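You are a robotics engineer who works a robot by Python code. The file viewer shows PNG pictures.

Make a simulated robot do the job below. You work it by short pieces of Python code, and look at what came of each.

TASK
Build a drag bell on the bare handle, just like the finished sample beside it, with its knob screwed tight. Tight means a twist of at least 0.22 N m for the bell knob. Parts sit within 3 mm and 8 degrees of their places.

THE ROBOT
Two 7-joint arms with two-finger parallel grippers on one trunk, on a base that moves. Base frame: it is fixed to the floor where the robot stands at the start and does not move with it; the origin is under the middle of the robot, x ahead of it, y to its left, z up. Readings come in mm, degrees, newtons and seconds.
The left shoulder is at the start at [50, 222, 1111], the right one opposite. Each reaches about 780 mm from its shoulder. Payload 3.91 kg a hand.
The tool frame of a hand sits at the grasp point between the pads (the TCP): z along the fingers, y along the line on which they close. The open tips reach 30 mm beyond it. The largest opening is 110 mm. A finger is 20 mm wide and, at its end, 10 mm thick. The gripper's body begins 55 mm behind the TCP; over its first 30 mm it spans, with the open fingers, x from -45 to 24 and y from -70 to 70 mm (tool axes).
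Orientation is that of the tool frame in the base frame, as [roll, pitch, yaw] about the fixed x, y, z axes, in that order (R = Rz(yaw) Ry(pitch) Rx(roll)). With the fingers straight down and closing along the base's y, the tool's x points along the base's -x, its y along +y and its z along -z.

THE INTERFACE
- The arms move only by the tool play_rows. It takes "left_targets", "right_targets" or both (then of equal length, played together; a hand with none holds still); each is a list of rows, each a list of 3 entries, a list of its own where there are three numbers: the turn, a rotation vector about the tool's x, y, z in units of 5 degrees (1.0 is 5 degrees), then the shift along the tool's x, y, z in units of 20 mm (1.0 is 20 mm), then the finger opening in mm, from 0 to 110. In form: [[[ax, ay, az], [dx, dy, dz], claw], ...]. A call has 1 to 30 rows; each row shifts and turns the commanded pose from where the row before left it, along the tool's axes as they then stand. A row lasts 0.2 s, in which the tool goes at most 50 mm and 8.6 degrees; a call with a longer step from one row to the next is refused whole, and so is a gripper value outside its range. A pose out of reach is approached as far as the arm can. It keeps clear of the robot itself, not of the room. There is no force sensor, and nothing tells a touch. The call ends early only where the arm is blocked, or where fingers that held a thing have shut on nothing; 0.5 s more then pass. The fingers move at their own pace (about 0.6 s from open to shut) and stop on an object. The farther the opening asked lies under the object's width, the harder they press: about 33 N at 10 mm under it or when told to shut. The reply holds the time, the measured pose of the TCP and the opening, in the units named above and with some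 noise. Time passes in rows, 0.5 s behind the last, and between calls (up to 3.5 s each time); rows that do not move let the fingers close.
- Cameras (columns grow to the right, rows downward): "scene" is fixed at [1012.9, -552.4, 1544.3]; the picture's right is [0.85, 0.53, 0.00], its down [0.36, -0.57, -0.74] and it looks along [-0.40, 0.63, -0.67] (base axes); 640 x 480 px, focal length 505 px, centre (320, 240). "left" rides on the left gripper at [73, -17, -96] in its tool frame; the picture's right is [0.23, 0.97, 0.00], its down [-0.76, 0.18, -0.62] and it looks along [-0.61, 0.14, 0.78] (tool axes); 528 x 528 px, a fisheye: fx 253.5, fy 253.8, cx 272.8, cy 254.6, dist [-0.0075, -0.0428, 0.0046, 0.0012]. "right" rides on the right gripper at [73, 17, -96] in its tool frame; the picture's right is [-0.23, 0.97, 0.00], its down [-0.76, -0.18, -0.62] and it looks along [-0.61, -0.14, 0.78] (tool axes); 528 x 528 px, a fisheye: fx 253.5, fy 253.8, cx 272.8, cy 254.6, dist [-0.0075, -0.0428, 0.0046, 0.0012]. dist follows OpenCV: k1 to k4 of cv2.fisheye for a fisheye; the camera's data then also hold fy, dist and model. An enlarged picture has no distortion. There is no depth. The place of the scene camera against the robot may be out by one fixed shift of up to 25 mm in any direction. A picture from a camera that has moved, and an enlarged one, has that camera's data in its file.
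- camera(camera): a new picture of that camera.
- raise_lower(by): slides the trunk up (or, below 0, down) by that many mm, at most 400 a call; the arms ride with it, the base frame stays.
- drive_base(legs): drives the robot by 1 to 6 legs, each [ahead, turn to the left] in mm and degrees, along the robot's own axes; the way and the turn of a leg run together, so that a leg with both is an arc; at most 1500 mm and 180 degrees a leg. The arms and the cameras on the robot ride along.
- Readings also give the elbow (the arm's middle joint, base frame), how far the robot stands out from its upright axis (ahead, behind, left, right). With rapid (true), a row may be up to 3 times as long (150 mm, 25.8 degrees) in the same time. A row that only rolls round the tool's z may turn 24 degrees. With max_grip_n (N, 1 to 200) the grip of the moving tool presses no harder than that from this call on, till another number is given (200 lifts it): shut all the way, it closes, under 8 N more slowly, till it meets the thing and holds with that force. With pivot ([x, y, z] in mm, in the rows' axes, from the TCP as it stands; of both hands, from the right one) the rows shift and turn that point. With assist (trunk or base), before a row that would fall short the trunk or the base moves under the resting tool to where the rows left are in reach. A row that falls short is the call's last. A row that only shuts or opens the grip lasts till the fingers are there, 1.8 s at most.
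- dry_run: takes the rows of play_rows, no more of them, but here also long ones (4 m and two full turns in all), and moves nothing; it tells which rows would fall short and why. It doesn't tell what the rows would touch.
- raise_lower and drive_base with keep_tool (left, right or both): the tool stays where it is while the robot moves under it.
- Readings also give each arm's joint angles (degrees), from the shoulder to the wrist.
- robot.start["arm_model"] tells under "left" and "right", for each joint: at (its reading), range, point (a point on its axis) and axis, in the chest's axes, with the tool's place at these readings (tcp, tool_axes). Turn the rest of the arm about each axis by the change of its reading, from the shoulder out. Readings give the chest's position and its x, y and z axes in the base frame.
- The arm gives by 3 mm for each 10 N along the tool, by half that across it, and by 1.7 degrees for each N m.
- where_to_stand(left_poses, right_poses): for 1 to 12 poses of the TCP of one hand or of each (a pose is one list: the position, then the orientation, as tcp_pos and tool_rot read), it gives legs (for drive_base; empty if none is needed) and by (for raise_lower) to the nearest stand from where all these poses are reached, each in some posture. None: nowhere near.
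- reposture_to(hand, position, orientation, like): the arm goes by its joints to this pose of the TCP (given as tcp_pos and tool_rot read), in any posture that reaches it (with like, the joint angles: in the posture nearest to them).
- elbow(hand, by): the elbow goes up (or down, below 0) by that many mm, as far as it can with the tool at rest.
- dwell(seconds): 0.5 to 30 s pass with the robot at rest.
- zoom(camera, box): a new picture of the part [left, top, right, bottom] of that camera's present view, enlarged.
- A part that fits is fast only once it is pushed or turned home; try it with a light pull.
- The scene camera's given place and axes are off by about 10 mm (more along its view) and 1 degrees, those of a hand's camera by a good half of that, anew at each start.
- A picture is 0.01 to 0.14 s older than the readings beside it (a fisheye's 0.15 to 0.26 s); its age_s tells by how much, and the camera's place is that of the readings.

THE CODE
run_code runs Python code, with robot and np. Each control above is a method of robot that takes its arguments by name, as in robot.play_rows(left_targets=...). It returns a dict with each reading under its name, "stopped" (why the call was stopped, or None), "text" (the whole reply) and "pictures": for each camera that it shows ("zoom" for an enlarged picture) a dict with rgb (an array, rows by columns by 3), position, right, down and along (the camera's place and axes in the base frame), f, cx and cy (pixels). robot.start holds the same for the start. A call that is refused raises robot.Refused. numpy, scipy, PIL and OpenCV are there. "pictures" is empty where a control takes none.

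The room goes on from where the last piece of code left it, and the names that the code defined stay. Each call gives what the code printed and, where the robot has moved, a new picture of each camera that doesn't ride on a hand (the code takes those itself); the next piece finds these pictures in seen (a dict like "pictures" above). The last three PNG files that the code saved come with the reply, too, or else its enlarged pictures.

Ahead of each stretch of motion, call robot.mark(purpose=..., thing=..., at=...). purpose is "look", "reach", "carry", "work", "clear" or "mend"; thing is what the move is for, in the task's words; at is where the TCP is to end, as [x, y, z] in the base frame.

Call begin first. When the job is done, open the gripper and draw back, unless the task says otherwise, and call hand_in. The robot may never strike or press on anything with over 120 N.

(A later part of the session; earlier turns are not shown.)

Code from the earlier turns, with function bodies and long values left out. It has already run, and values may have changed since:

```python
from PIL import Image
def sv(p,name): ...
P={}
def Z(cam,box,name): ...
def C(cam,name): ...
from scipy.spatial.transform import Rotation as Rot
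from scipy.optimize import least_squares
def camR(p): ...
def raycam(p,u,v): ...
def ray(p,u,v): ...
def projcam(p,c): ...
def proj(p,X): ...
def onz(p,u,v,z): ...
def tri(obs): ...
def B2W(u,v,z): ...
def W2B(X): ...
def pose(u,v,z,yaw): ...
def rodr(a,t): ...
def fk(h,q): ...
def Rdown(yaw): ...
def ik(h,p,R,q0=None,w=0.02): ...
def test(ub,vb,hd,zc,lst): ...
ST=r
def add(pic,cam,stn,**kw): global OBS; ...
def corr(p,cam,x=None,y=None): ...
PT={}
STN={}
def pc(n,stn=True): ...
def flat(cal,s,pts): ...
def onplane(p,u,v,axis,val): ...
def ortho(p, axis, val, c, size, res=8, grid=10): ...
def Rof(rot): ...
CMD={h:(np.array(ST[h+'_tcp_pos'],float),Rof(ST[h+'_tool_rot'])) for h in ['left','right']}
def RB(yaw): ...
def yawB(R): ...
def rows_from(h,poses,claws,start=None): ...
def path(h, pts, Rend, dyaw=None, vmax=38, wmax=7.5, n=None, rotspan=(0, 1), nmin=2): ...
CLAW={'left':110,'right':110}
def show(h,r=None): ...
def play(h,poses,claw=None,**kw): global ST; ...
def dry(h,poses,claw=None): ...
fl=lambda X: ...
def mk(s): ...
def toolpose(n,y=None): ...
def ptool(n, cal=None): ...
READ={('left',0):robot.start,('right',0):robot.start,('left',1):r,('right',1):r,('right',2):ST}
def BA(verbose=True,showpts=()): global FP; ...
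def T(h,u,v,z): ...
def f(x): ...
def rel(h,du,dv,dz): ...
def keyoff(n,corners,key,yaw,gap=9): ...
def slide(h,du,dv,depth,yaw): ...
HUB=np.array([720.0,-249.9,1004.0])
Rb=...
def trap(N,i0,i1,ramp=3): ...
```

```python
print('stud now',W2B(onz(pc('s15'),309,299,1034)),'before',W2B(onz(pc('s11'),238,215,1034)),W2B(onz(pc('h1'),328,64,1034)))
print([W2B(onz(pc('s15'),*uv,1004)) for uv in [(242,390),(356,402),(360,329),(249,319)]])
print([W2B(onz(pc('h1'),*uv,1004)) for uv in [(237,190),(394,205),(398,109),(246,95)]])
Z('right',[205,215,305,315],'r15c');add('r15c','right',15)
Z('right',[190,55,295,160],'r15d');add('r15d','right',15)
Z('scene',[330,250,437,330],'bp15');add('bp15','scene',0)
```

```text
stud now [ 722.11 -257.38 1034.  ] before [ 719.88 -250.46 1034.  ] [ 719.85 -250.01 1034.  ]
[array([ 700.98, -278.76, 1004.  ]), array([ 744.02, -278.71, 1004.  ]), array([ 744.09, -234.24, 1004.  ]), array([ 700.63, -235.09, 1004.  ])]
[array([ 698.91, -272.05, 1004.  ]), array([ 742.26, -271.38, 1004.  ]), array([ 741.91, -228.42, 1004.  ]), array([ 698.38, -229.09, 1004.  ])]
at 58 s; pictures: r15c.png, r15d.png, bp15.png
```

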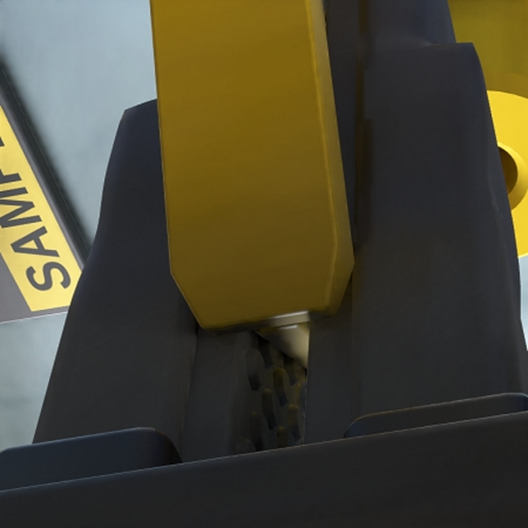

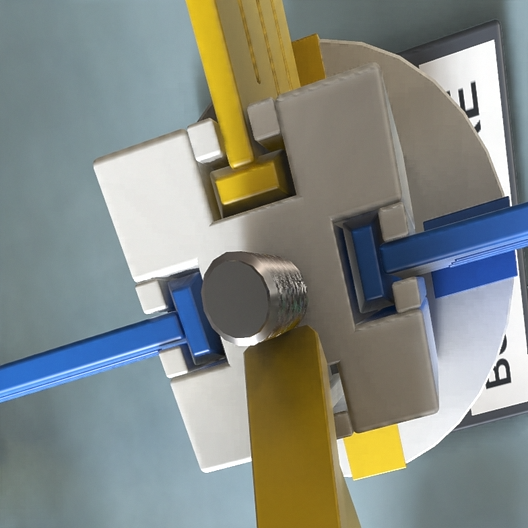

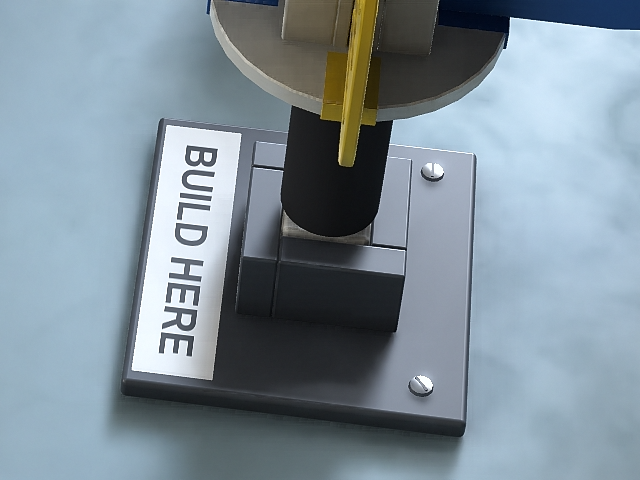

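```python
def keypts(x,pts):
    # x: key top centre in the tool frame, tilt about y ; pts in fin frame (x to the back face, y, z down the key)
    R=Rot.from_euler('y',x[3],degrees=True).as_matrix();return np.array(pts)@R.T+x[:3]
KP=[[2.7,-5.8,4],[2.7,5.8,4],[2.7,-5.8,84],[2.7,5.8,84]]
def f(x):
    X=keypts(x,KP);p,R=toolpose('r15c')
    return np.r_[(proj(ptool('r15c'),X[:2])-[(170,272),(334,262)]).ravel()/3,(proj(ptool('r15d'),X[2:])-[(245,355),(320,338)]).ravel()/2,(proj(pc('s15'),X[:2]@R.T+p)-[(341,116),(308,114)]).ravel()/4]
s=least_squares(f,[18,0,-40,20]);print(s.x,s.fun);FIN=s.x
p,R=toolpose('r15c');print([W2B(p+R@a) for a in keypts(FIN,[[0,0,0],[0,0,88],[-45,0,0],[-67,0,22],[-45,0,88]])]);print(keypts(FIN,[[0,0,0],[0,0,88],[-45,0,0],[-67,0,22],[-45,0,88]]))
```

```text
[ 12.8    0.47 -36.21  33.21] [-0.33  3.09  1.35 -3.43 -0.36  1.17 -1.3  -0.56 -0.46 -0.12  0.08 -0.17]
[array([ 719.94, -201.45, 1084.34]), array([ 721.63, -250.49, 1011.29]), array([ 720.59, -164.08, 1059.27]), array([ 721.33, -158.08, 1028.75]), array([ 722.28, -213.12,  986.22])]
[[ 12.8    0.47 -36.21]
 [ 61.     0.47  37.42]
 [-24.85   0.47 -11.56]
 [-31.21   0.47  18.89]
 [ 23.35   0.47  62.06]]
at 58 s; pictures: none, as the robot has not moved
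```

```python
X,e=tri([(pc('r15c'),265,318),(pc('s15'),325,110)]);print(W2B(X),e,R.T@(X-p))
for z in (1004,1008,1012,1016):
    a,b=[onz(pc('r15d'),*uv,z) for uv in [(245,355),(320,338)]];print(z,W2B((a+b)/2),np.linalg.norm(a-b),R.T@((a+b)/2-p))
print('hub',np.mean([W2B(onz(pc('r15d'),*uv,1004)) for uv in [(93,164),(378,62),(440,412),(203,472)]],0))
Z('left',[40,135,110,205],'l2fin');add('l2fin','left',2)
ortho(pc('l2fin'),0,719,(-200,1035),(130,130),5).save('o1.png')
ortho(pc('r15b'),0,719,(-200,1035),(130,130),5).save('o2.png')
```

```text
[ 720.61 -200.4  1081.19] [0.29 0.29] [ 11.72  -0.12 -33.06]
1004 [ 723.34 -249.87 1004.  ] 12.871412301979253 [60.29 -1.07 44.74]
1008 [ 722.65 -250.08 1008.  ] 12.511444261255532 [60.56 -0.47 40.73]
1012 [ 721.95 -250.3  1012.  ] 12.15147622053192 [60.82  0.13 36.71]
1016 [ 721.26 -250.51 1016.  ] 11.791508179808202 [61.08  0.73 32.7 ]
hub [ 721.7  -256.39 1004.  ]
at 58 s; pictures: l2fin.png, o1.png, o2.png
```

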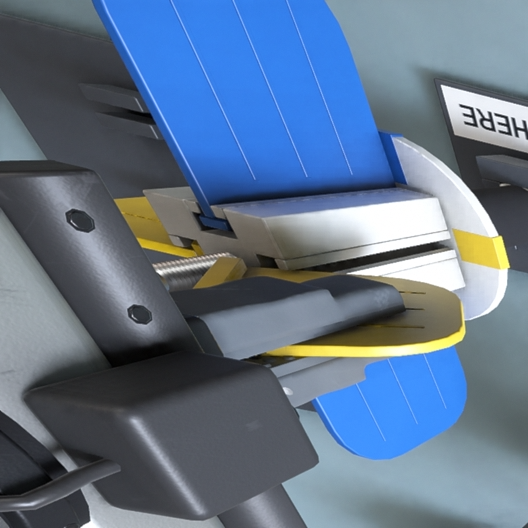

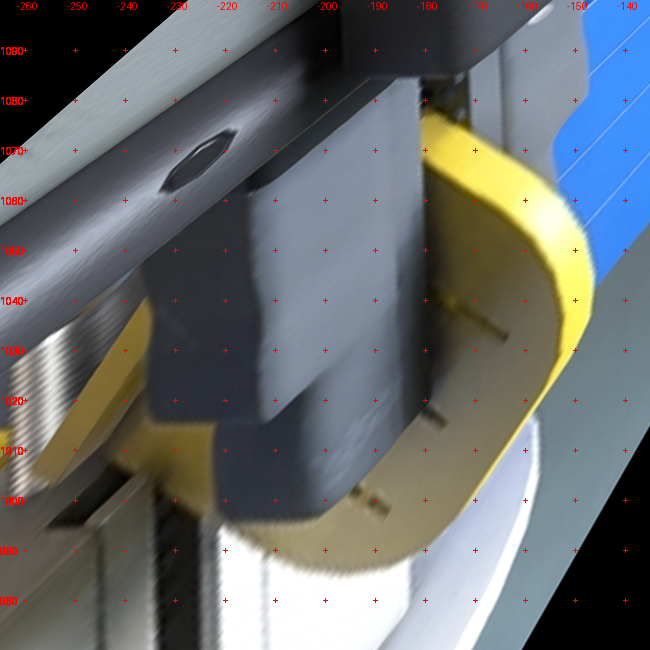

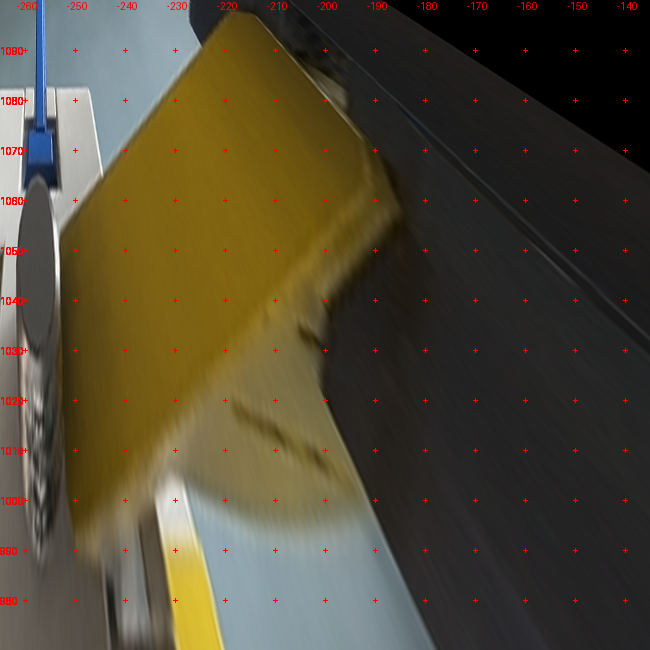

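```python
from scipy.spatial.transform import Slerp
FIN=np.array([10.5,0,-32.2,34.8])
KB=keypts(FIN,[[0,0,88]])[0]
Ry=lambda a:Rot.from_euler('y',a,degrees=True).as_matrix()
p0,R0_=CMD['right'];kb0=p0+R0_@KB;print(W2B(kb0))
Rt=RB(-90)@Ry(-FIN[3])
kb1=kb0+B2W(-1,10,6);kb2=B2W(720.1,-235,1015)
sl=Slerp([0,1],Rot.from_matrix([R0_,Rt]))
ps=[(kb0+(kb1-kb0)*a-R0_@KB,R0_) for a in (0.15,0.4,0.7,1)]
for a in trap(9,0,9,2):
    R=sl(min(a,1)).as_matrix();ps.append((kb1+(kb2-kb1)*min(1,2*a)-R@KB,R))
dry('right',ps+[(ps[-1][0]-[0,0,z],Rt) for z in (20,40,60,80)])
print(W2B(ps[-1][0]))
ch=W2B(ST['chest position'])
for dz in (0,75): print(ik('right',Rb.T@(W2B(ps[-1][0])-[0,0,dz]-ch),Rb.T@Rdown(-90)@Ry(-34.8),np.array(ST['right_joint angles']),w=0.01))
```

```text
[ 722.42 -251.01 1008.88]
17 every row is in reach
[ 720.1  -208.   1082.55]
(array([ 140.12,   49.77, -120.62,  122.82,  -39.27,   53.3 ,  144.23]), np.float64(0.00851213759063834))
(array([ 125.64,   52.34, -118.82,  127.85,  -55.38,   46.59,  149.09]), np.float64(0.00543869932557493))
at 58 s; pictures: scene
```

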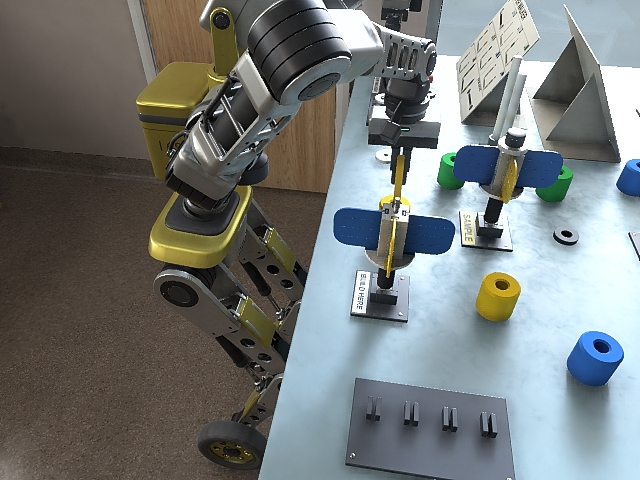

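```python
kb1=kb0+B2W(-1.5,10,9);kb2=B2W(720.1,-235,1015)
ps=[(kb0+(kb1-kb0)*a-R0_@KB,R0_) for a in (0.12,0.35,0.65,1)]
for a in trap(9,0,9,2):
    R=sl(min(a,1)).as_matrix();ps.append((kb1+(kb2-kb1)*min(1,1.5*a)-R@KB,R))
robot.mark(purpose='mend',thing='second yellow fin, tilted in the grip',at=fl(ps[-1][0]))
play('right',ps)
READ[('right',16)]=ST
Z('right',[170,70,330,300],'r16a');add('r16a','right',16)
Z('scene',[360,150,440,230],'s16');add('s16','scene',0)
Z('left',[25,120,110,205],'l3fin');add('l3fin','left',3)
```

```text
right t 61.7 tcpB [ 722.45 -208.74 1082.3 ] yawB -90.45 meas-cmd [ 2.35 -0.74 -0.25] rot err [-0.8   0.42 -0.17] w 3.4 
   q [139.6, 49.2, -120.1, 122.3, -39.6, 54.1, 145.0] elbowB [ 572.39 -559.21 1264.2 ] chest [ 385.5  -121.12 1112.  ] stopped None
at 62 s; pictures: scene, r16a.png, s16.png, l3fin.png
```

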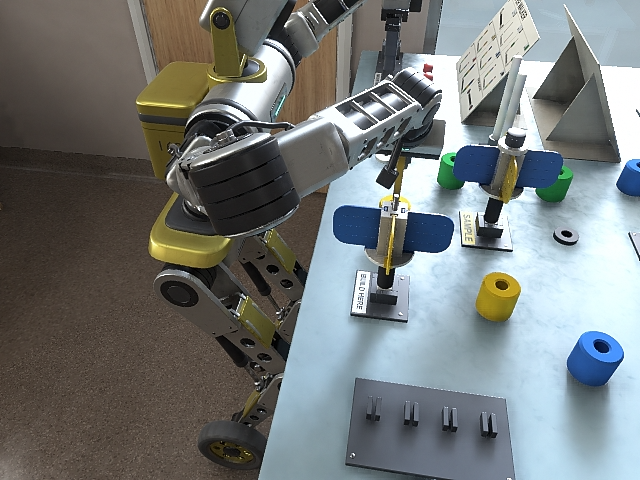

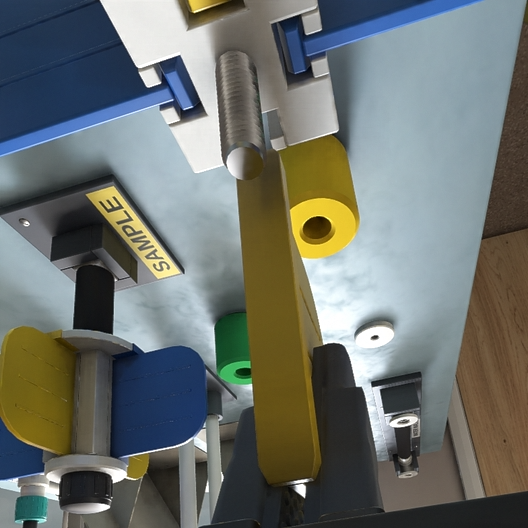

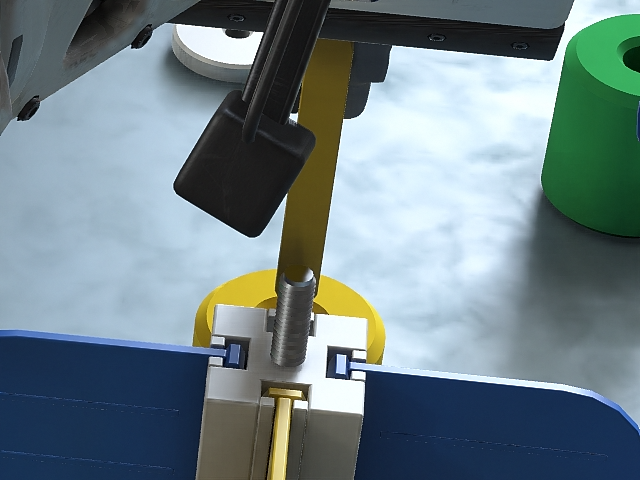

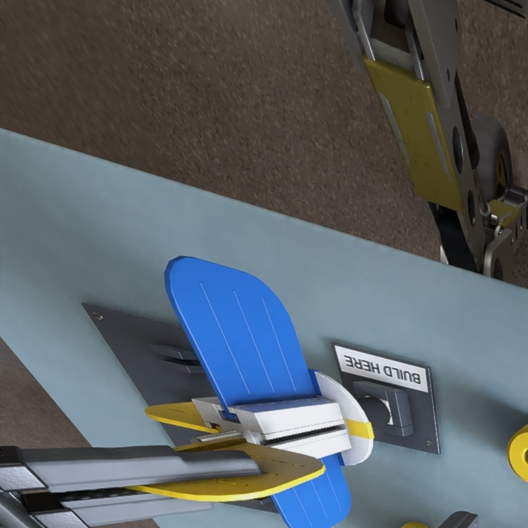

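```python
Z('right',[195,55,295,155],'r16b');add('r16b','right',16)
Z('left',[42,145,82,185],'l3b');add('l3b','left',3)
def side(*ims):
    o=Image.new('RGB',(sum(i.width for i in ims),max(i.height for i in ims)));x=0
    for i in ims:o.paste(i,(x,0));x+=i.width
    return o
side(ortho(pc('s16'),1,HUB[1]+11.3,(720,1050),(50,110),8,5),ortho(pc('r16a'),1,HUB[1]+11.3,(720,1050),(50,110),8,5)).save('o1.png')
p,R=toolpose('r16a');print(W2B(p),[W2B(p+R@a) for a in keypts(FIN,[[0,0,0],[0,0,88],[-60,0,88]])])
```

```text
[ 721.06 -207.55 1080.88] [array([ 721.14, -234.24, 1101.73]), array([ 720.52, -235.56, 1013.75]), array([ 720.65, -175.57, 1012.84])]
at 62 s; pictures: r16b.png, l3b.png, o1.png
```

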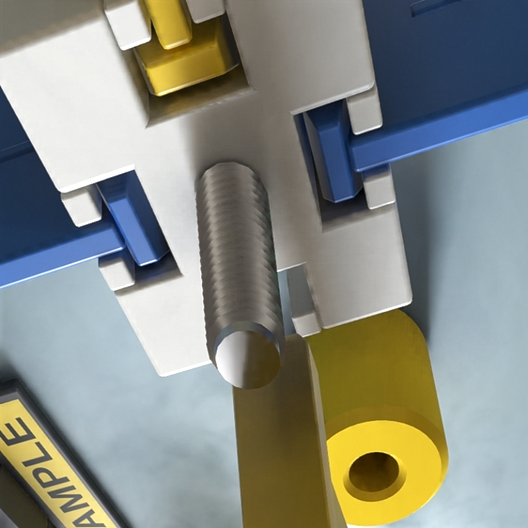

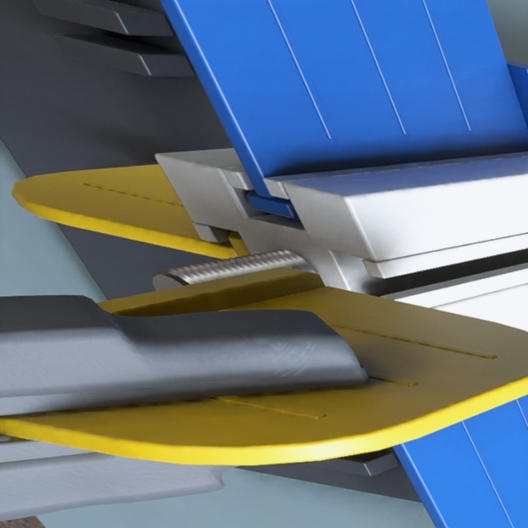

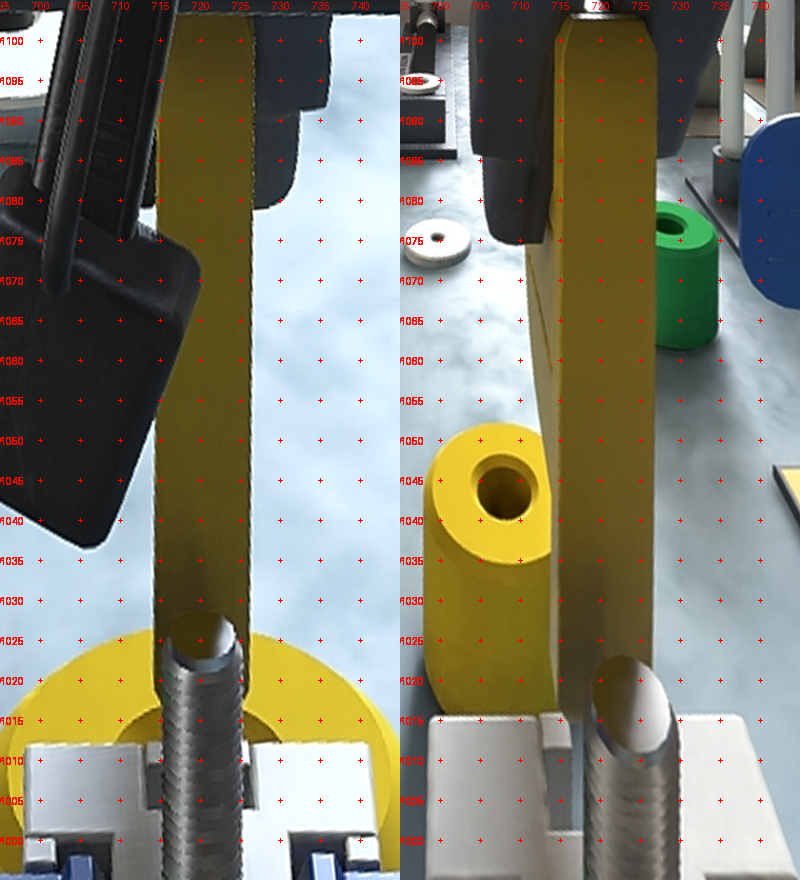

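```python
def fitstn(key,obs,sp=1.5,sr=0.15):
    def f(y):
        r=[y/np.array([sp]*3+[sr]*3)]
        for n,X,uv,sg in obs: r.append((proj(corr(P[n],key[0],y=y),X)-uv)/sg)
        return np.concatenate(r)
    s=least_squares(f,np.zeros(6));STN[key]=s.x;print('stn',s.x,'res',s.fun[6:]);return s.x
H0=np.array([720.25,-249.9,1004.0]);hb=lambda a,b,z=0:B2W(*(H0+[a,b,z]))
fitstn(('right',16),[('r16b',hb(7.1,-10.8),(146,127),2),('r16b',hb(-7.1,-10.8),(251,88),2),('r16b',hb(-10.8,-7.1),(291,113),2),('r16b',hb(-10.8,7.1),(322,231),2),('r16b',hb(10.8,-7.1),(135,168),2),('r16b',hb(10.8,7.1),(183,276),2),('r16b',hb(-7.1,10.8),(303,264),2),('r16b',hb(-21.7,21.7),(412,303),2),('r16b',hb(21.7,21.7),(162,377),2),('r16b',hb(0,0,30),(248,360),2),('r16a',PT['cap'],(374,337),2),('r16a',PT['Ssm'],(24,223),2)])
p,R=toolpose('r16a');print(W2B(p),[W2B(p+R@a) for a in keypts(FIN,[[0,0,0],[0,0,88],[-60,0,88]])])
side(ortho(pc('r16b'),1,HUB[1]+11.3,(720,1015),(36,46),14,5),ortho(pc('s16'),1,HUB[1]+11.3,(720,1015),(36,46),14,5)).save('o1.png')
fitstn(('left',3),[('l3b',hb(-21.7,-21.7),(155,154),3),('l3b',hb(-21.7,21.7),(345,196),3),('l3b',hb(0,0,30),(171,283),5),('l3fin',PT['Er'],(335,349),2),('l3fin',PT['Br'],(426,369),2),('l3fin',PT['Bf'],(428,391),2),('l3fin',PT['rs'],(99,316),2)])
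ortho(pc('l3b'),0,718.3,(-215,1040),(110,110),6,5).save('o2.png')
```

```text
stn [ 0.37  1.02  0.2  -0.08 -0.07  0.07] res [ 0.49 -0.75  1.14  0.48 -0.01  0.82 -0.41 -0.3  -0.25 -0.37 -0.52 -1.11  0.6  -0.28 -0.48  0.86 -1.13  0.55  0.09  0.2   0.21  0.19  0.29  0.3 ]
[ 721.08 -206.99 1081.96] [array([ 721.13, -233.7 , 1102.78]), array([ 720.45, -234.92, 1014.79]), array([ 720.68, -174.92, 1013.96])]
stn [ 0.19  0.83 -0.19  0.02 -0.08 -0.04] res [-0.69 -0.67  0.39  0.02  0.77  1.45  0.24 -1.33 -0.3   0.28  0.18  1.04 -0.47  0.18]
at 62 s; pictures: o1.png, o2.png
```

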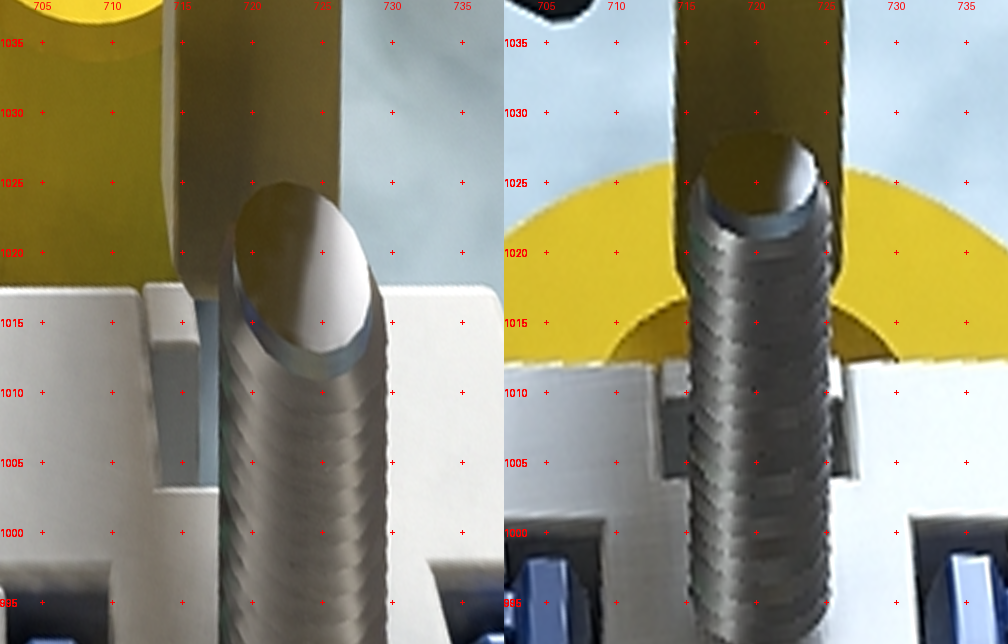

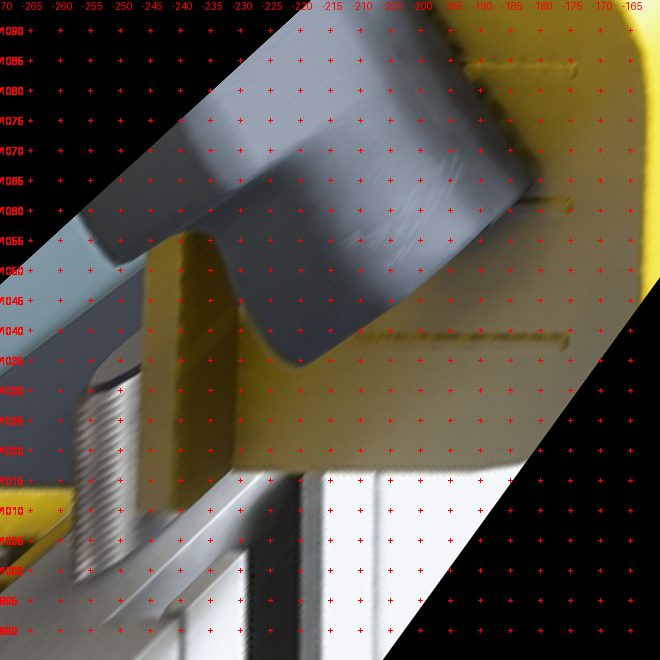

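```python
def about(h,pivot_tool,rvB,dB):
    p,R=CMD[h];R2=Rot.from_rotvec(np.radians(B2W(*rvB))).as_matrix()@R
    return (p+R@pivot_tool+B2W(*dB)-R2@pivot_tool,R2)
rv=np.array([0.8,-0.35,0.15]);d=np.array([-0.15,0,-9])
play('right',[about('right',KB,rv*a,d*a) for a in (0.3,0.7,1)])
Z('right',[195,55,305,165],'r17b');add('r17b','right',17)
Z('scene',[360,150,440,230],'s17');add('s17','scene',0)
side(ortho(pc('r17b'),1,HUB[1]+11.3,(720,1015),(36,46),14,5),ortho(pc('s17'),1,HUB[1]+11.3,(720,1015),(36,46),14,5)).save('o1.png')
```

```text
right t 62.7 tcpB [ 721.29 -208.88 1073.4 ] yawB -89.75 meas-cmd [ 1.82  0.07 -0.52] rot err [-1.    0.35  0.1 ] w 3.4 
   q [138.7, 50.0, -120.7, 123.5, -40.9, 52.5, 144.3] elbowB [ 573.29 -565.53 1258.8 ] chest [ 385.5  -121.12 1112.  ] stopped None
at 63 s; pictures: scene, r17b.png, s17.png, o1.png
```

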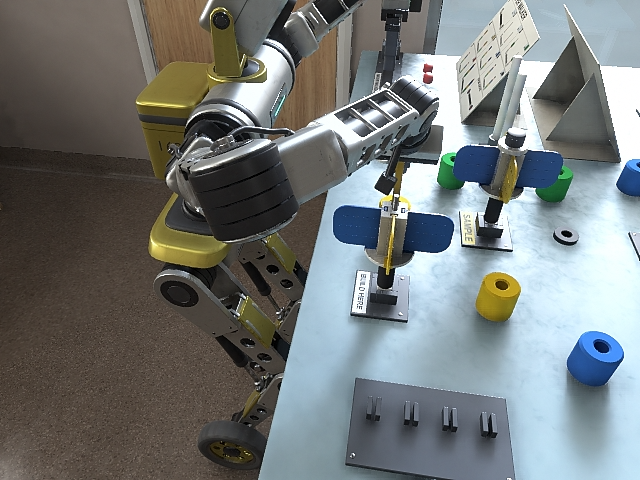

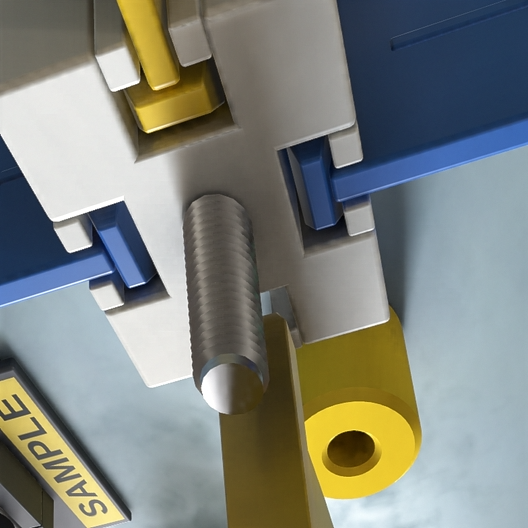

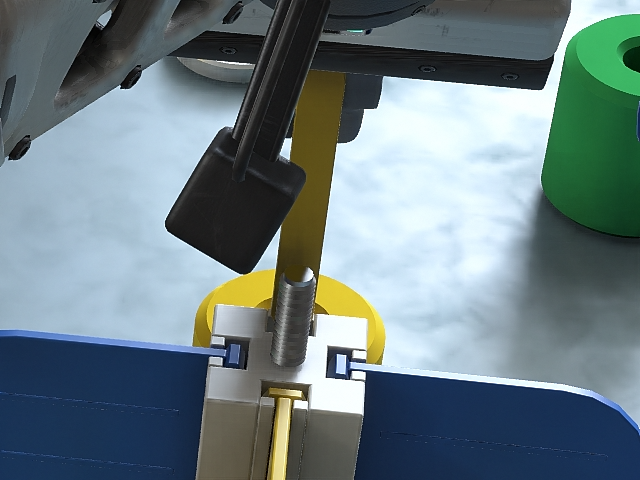

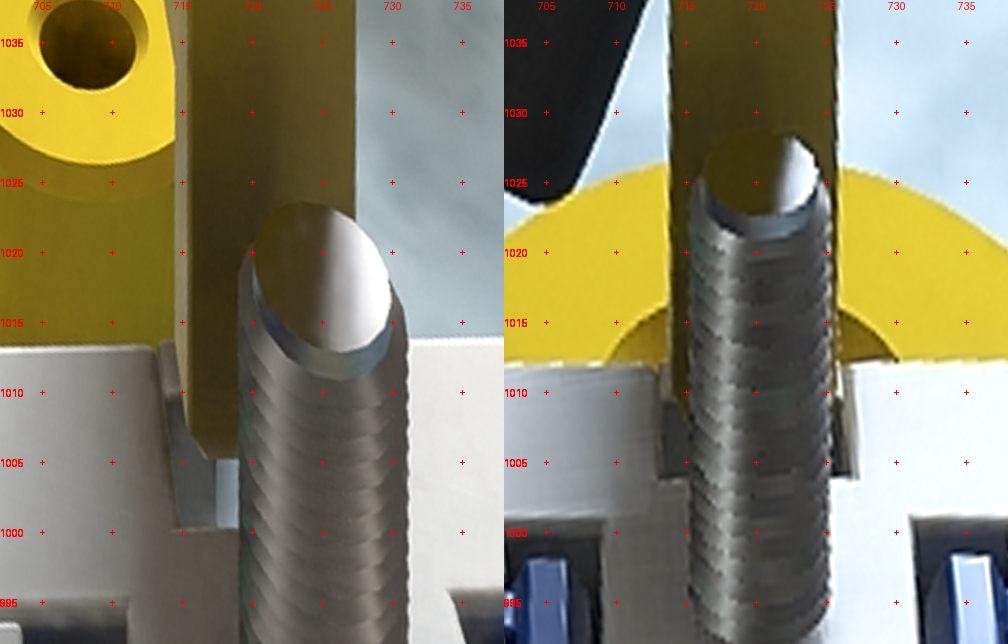

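```python
d=np.array([0.2,0,-8])
play('right',[about('right',KB,np.zeros(3),[0.2,0,-z]) for z in (2,5,8)])
Z('right',[195,55,325,185],'r18b');add('r18b','right',18)
Z('scene',[360,150,440,230],'s18');add('s18','scene',0)
Z('left',[42,145,82,185],'l4b');add('l4b','left',4)
```

```text
right t 63.5 tcpB [ 720.53 -208.87 1064.8 ] yawB -89.75 meas-cmd [ 0.86  0.08 -1.12] rot err [-1.    0.35  0.1 ] w 3.4 
   q [137.9, 50.0, -121.4, 124.1, -41.8, 51.4, 144.2] elbowB [ 575.52 -561.27 1256.8 ] chest [ 385.5  -121.12 1112.  ] stopped None
at 64 s; pictures: scene, r18b.png, s18.png, l4b.png
```

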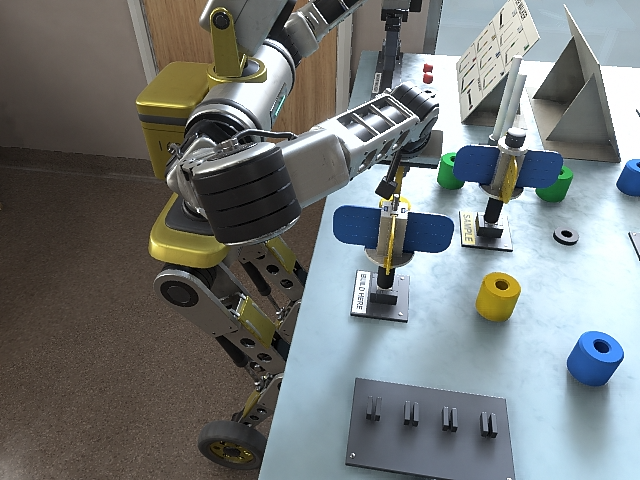

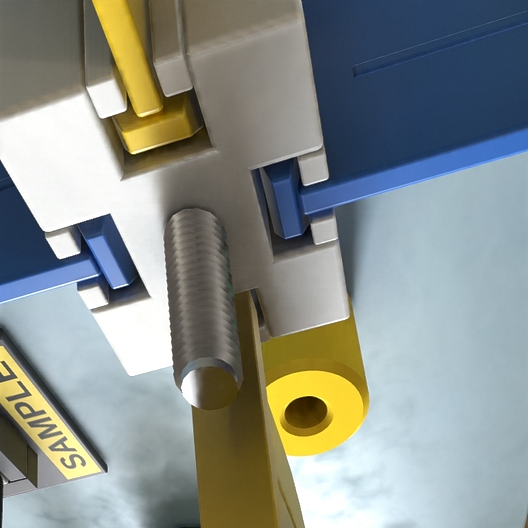

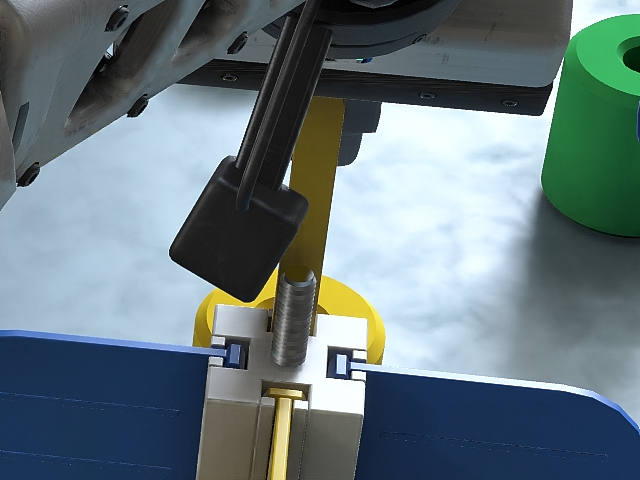

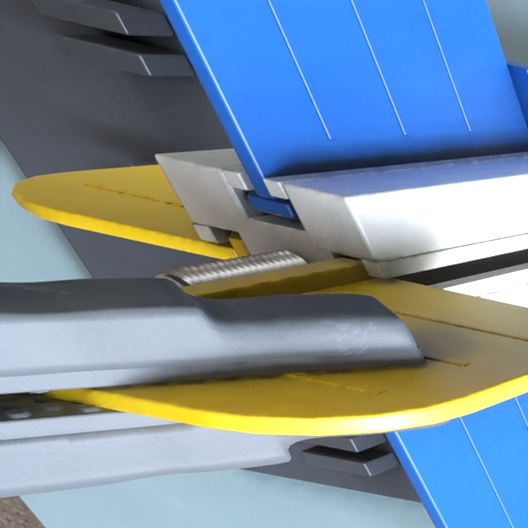

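```python
play('right',[about('right',KB,np.zeros(3),[0,0,-z]) for z in (4,12,22,32,42,50,54)])
if not ST['stopped']:
    p0,R0_=CMD['right']
    ps=[(p0-[0,0,8*a*a],R0_@Ry(34.8*a)) for a in trap(8,0,8,2)]
    play('right',ps,max_grip_n=3)
C('right','r19');add('r19','right',19)
Z('scene',[345,150,455,260],'s19');add('s19','scene',0)
Z('left',[42,135,112,205],'l5b');add('l5b','left',5)
```

```text
right t 65.2 tcpB [ 720.64 -209.36 1010.2 ] yawB -89.75 meas-cmd [ 0.97 -0.41 -1.72] rot err [-1.    0.35  0.1 ] w 3.4 
   q [132.6, 49.8, -126.3, 127.5, -49.2, 43.5, 144.0] elbowB [ 587.39 -563.39 1242.8 ] chest [ 385.6  -121.16 1112.  ] stopped None
right t 67.3 tcpB [ 721.22 -210.5  1003.3 ] yawB -89.95 meas-cmd [ 1.56 -1.55 -0.62] rot err [-0.8   0.05 -0.1 ] w 4.0 
   q [142.2, 22.1, -128.9, 120.2, -50.5, 59.8, 159.2] elbowB [ 612.89 -443.69 1326.5 ] chest [ 385.08 -121.59 1110.7 ] stopped None
at 67 s; pictures: scene, r19.png, s19.png, l5b.png
```

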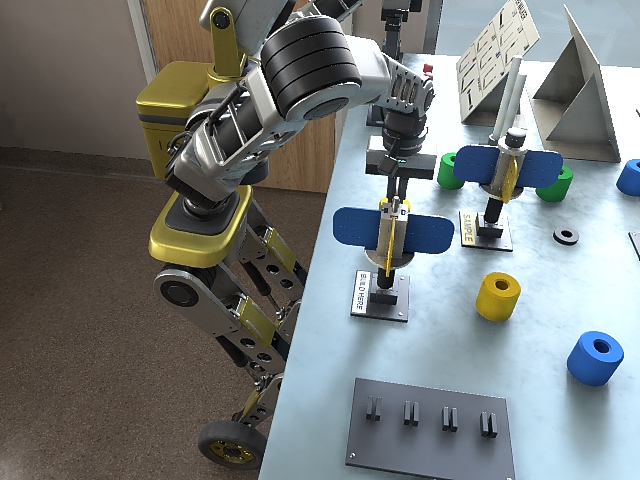

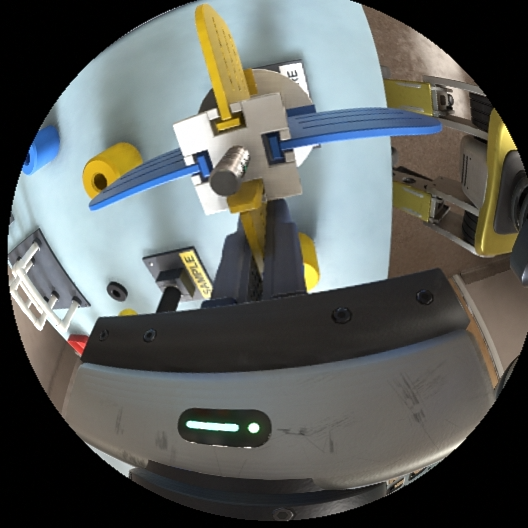

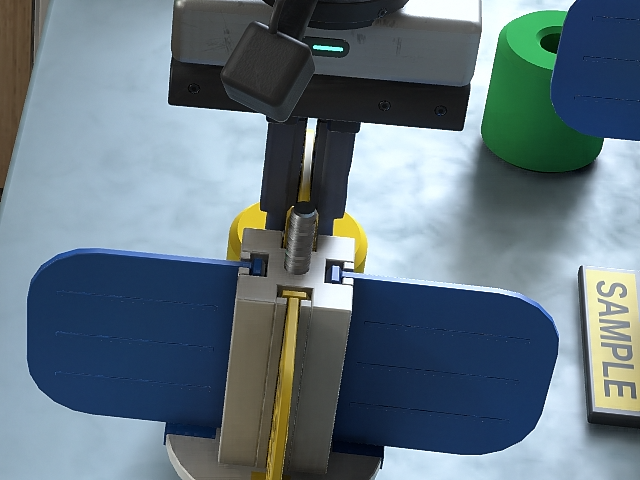

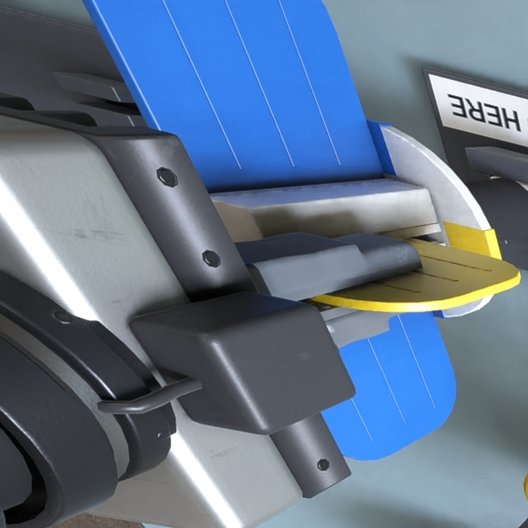

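```python
robot.mark(purpose='carry',thing='second yellow fin into its slot on the handle',at=fl(rel('right',0,2,-23)))
play('right',[about('right',np.zeros(3),np.zeros(3),[-0.4*z/23,2*z/23,-z]) for z in (4,11,18,21,23)])
Z('right',[160,90,340,290],'r20a');add('r20a','right',20)
Z('scene',[345,150,455,260],'s20');add('s20','scene',0)
Z('left',[52,125,122,195],'l6b');add('l6b','left',6)
```

```text
right t 68.7 tcpB [ 720.61 -207.7   984.  ] yawB -89.85 meas-cmd [ 1.34 -0.76  3.08] rot err [-1.   -0.35 -0.  ] w 4.0 
   q [140.3, 20.2, -130.4, 121.1, -52.9, 56.3, 161.2] elbowB [ 625.03 -433.67 1322.1 ] chest [ 384.9  -121.51 1110.8 ] stopped None
at 69 s; pictures: scene, r20a.png, s20.png, l6b.png
```

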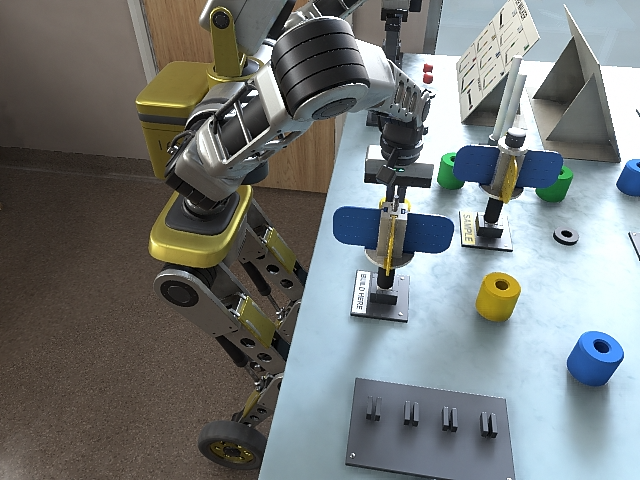

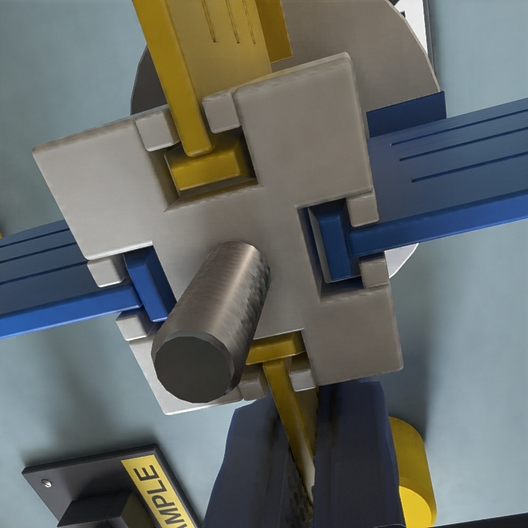

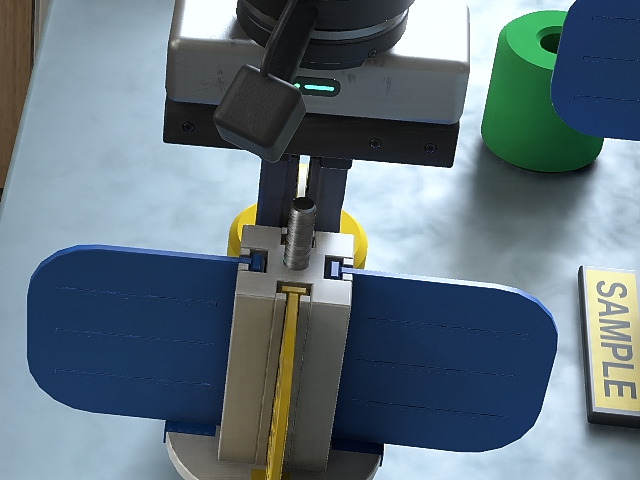

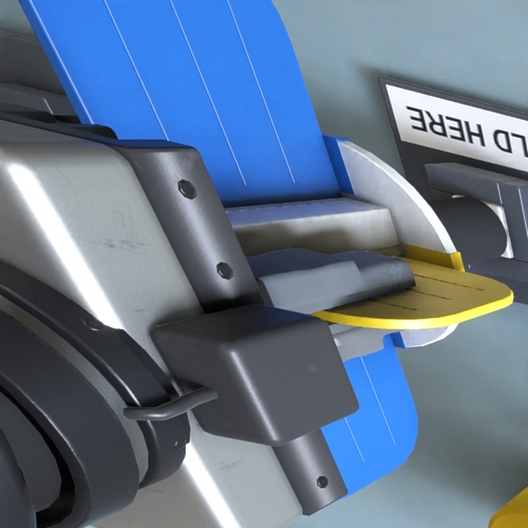

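```python
def play2(pl,cl,pr,cr,**kw):
    global ST
    r=robot.play_rows(left_targets=rows_from('left',pl,cl),right_targets=rows_from('right',pr,cr),**kw)
    CMD['left']=pl[-1];CMD['right']=pr[-1];CLAW['left']=cl[-1];CLAW['right']=cr[-1];ST=r;show('left');show('right')
    if r['stopped']: print(r['text'])
pr=path('right',[rel('right',0,3,88),B2W(665,-370,1095),B2W(600,-500,1080)],RB(-75),n=17)
pl=path('left',[B2W(690,200,1020),B2W(693,249,875)],RB(190),n=17)
dry('right',pr);dry('left',pl+[(B2W(693,249,811),RB(190))])
robot.mark(purpose='clear',thing='second yellow fin',at=fl(pr[-1][0]))
play('right',[CMD['right']],34,max_grip_n=200)
robot.mark(purpose='reach',thing='white cap',at=fl(B2W(693,249,812)))
play2(pl,list(np.linspace(107,80,17)),pr,[34]*17)
READ[('left',7)]=ST
C('left','l7');add('l7','left',7)
Z('scene',[345,100,445,180],'s21');add('s21','scene',0)
Z('left',[170,110,390,300],'l7a');add('l7a','left',7)
```

```text
17 right hand would fall short: row 14, 15, 16, 17 (row 14: joint 1, 6 at its end (1 is at the shoulder); short by 18.0 mm and 1.0 degrees; another posture of the arm reaches the last pose; with assist the robot looks for a place from which the rows are in reach)
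18 every row is in reach
right t 69.3 tcpB [ 719.86 -207.92  980.8 ] yawB -89.95 meas-cmd [ 0.59 -0.97 -0.12] rot err [-0.8   0.25 -0.1 ] w 34.0 
   q [139.9, 20.3, -130.6, 121.2, -53.0, 56.1, 161.1] elbowB [ 624.02 -436.17 1321.9 ] chest [ 385.12 -121.5  1110.6 ] stopped None
left t 72.9 tcpB [693.17 243.66 905.3 ] yawB -171.05 meas-cmd [ 0.17 -5.34 30.3 ] rot err [-0.08 -0.12 -1.05] w 84.8 
   q [98.2, 92.6, -101.8, 128.1, -92.5, 87.3, -134.8] elbowB [ 447.55  397.52 1109.6 ] chest [ 385.17 -121.63 1110.8 ] stopped None
right t 72.9 tcpB [ 624.6  -453.51 1091.6 ] yawB -76.85 meas-cmd [24.6  46.49 11.6 ] rot err [-0.75  0.12 -1.85] w 34.0 
   q [170.8, 84.9, -131.3, 131.6, -58.2, 115.2, 127.4] elbowB [ 450.08 -639.43 1150.3 ] chest [ 385.17 -121.63 1110.8 ] stopped None
at 73 s; pictures: scene, l7.png, s21.png, l7a.png
```

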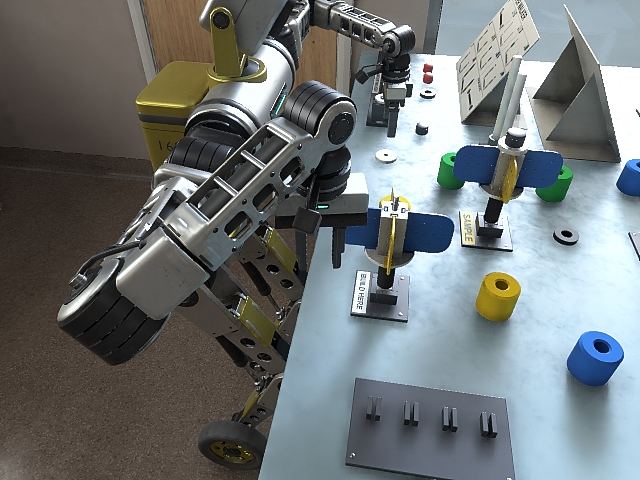

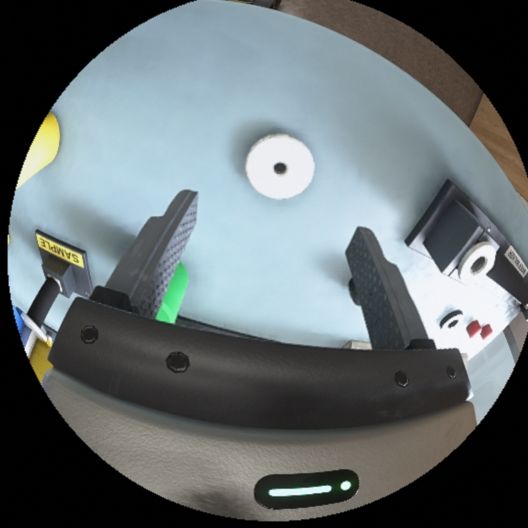

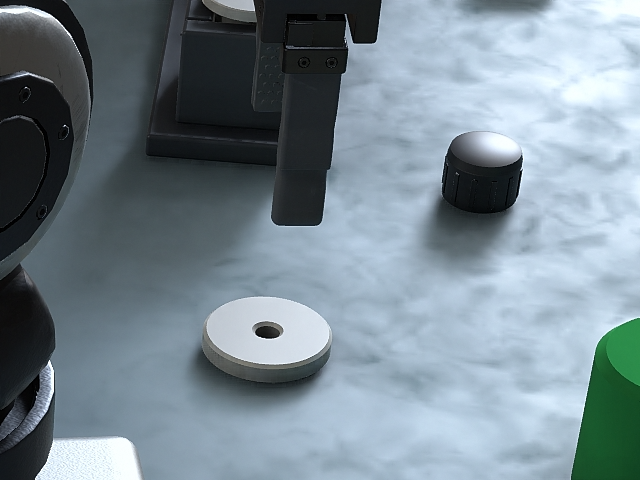

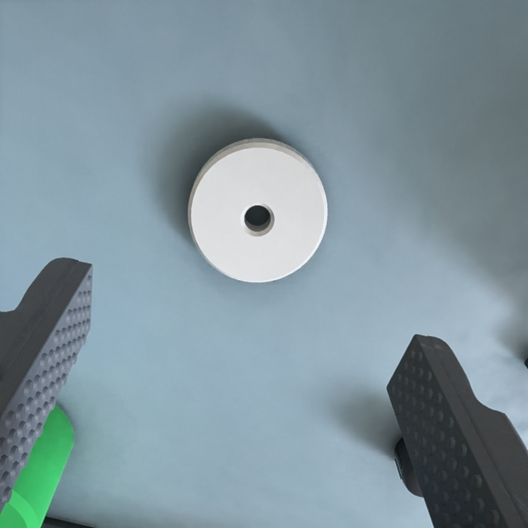

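```python
print(ST['text'][-400:])
print(W2B(pl[13][0]),yawB(pl[13][1]),W2B(pr[13][0]))
CMD['left']=pl[13];CLAW['left']=85
CMD['right']=(np.array(ST['right_tcp_pos'],float),Rof(ST['right_tool_rot']))
Z('left',[235,122,325,212],'l7b');add('l7b','left',7)
Z('left',[20,215,120,315],'l7c');add('l7c','left',7)
Z('left',[400,170,528,350],'l7d');add('l7d','left',7)
```

```text
0 mm and 1.0 degrees)
left joints allow a turn about the tool's z of: [30.0, -300.0]
right joints allow a turn about the tool's z of: [40.0, -300.0]
trunk travel left (down, up): [-354.0, 128.0]
robot x, y, heading: [394.6, 43.1, 23.5]
stands out: [350.0, 293.0, 583.0, 582.0]
chest position: [401.3, 45.9, 1110.8]
chest axes: [[0.918, 0.3965, 0.0], [-0.3965, 0.918, -0.0002], [-0.0001, 0.0001, 1.0]]
[692.51 242.82 906.85] -170.8927269188021 [ 616.68 -470.19 1086.4 ]
at 73 s; pictures: l7b.png, l7c.png, l7d.png
```

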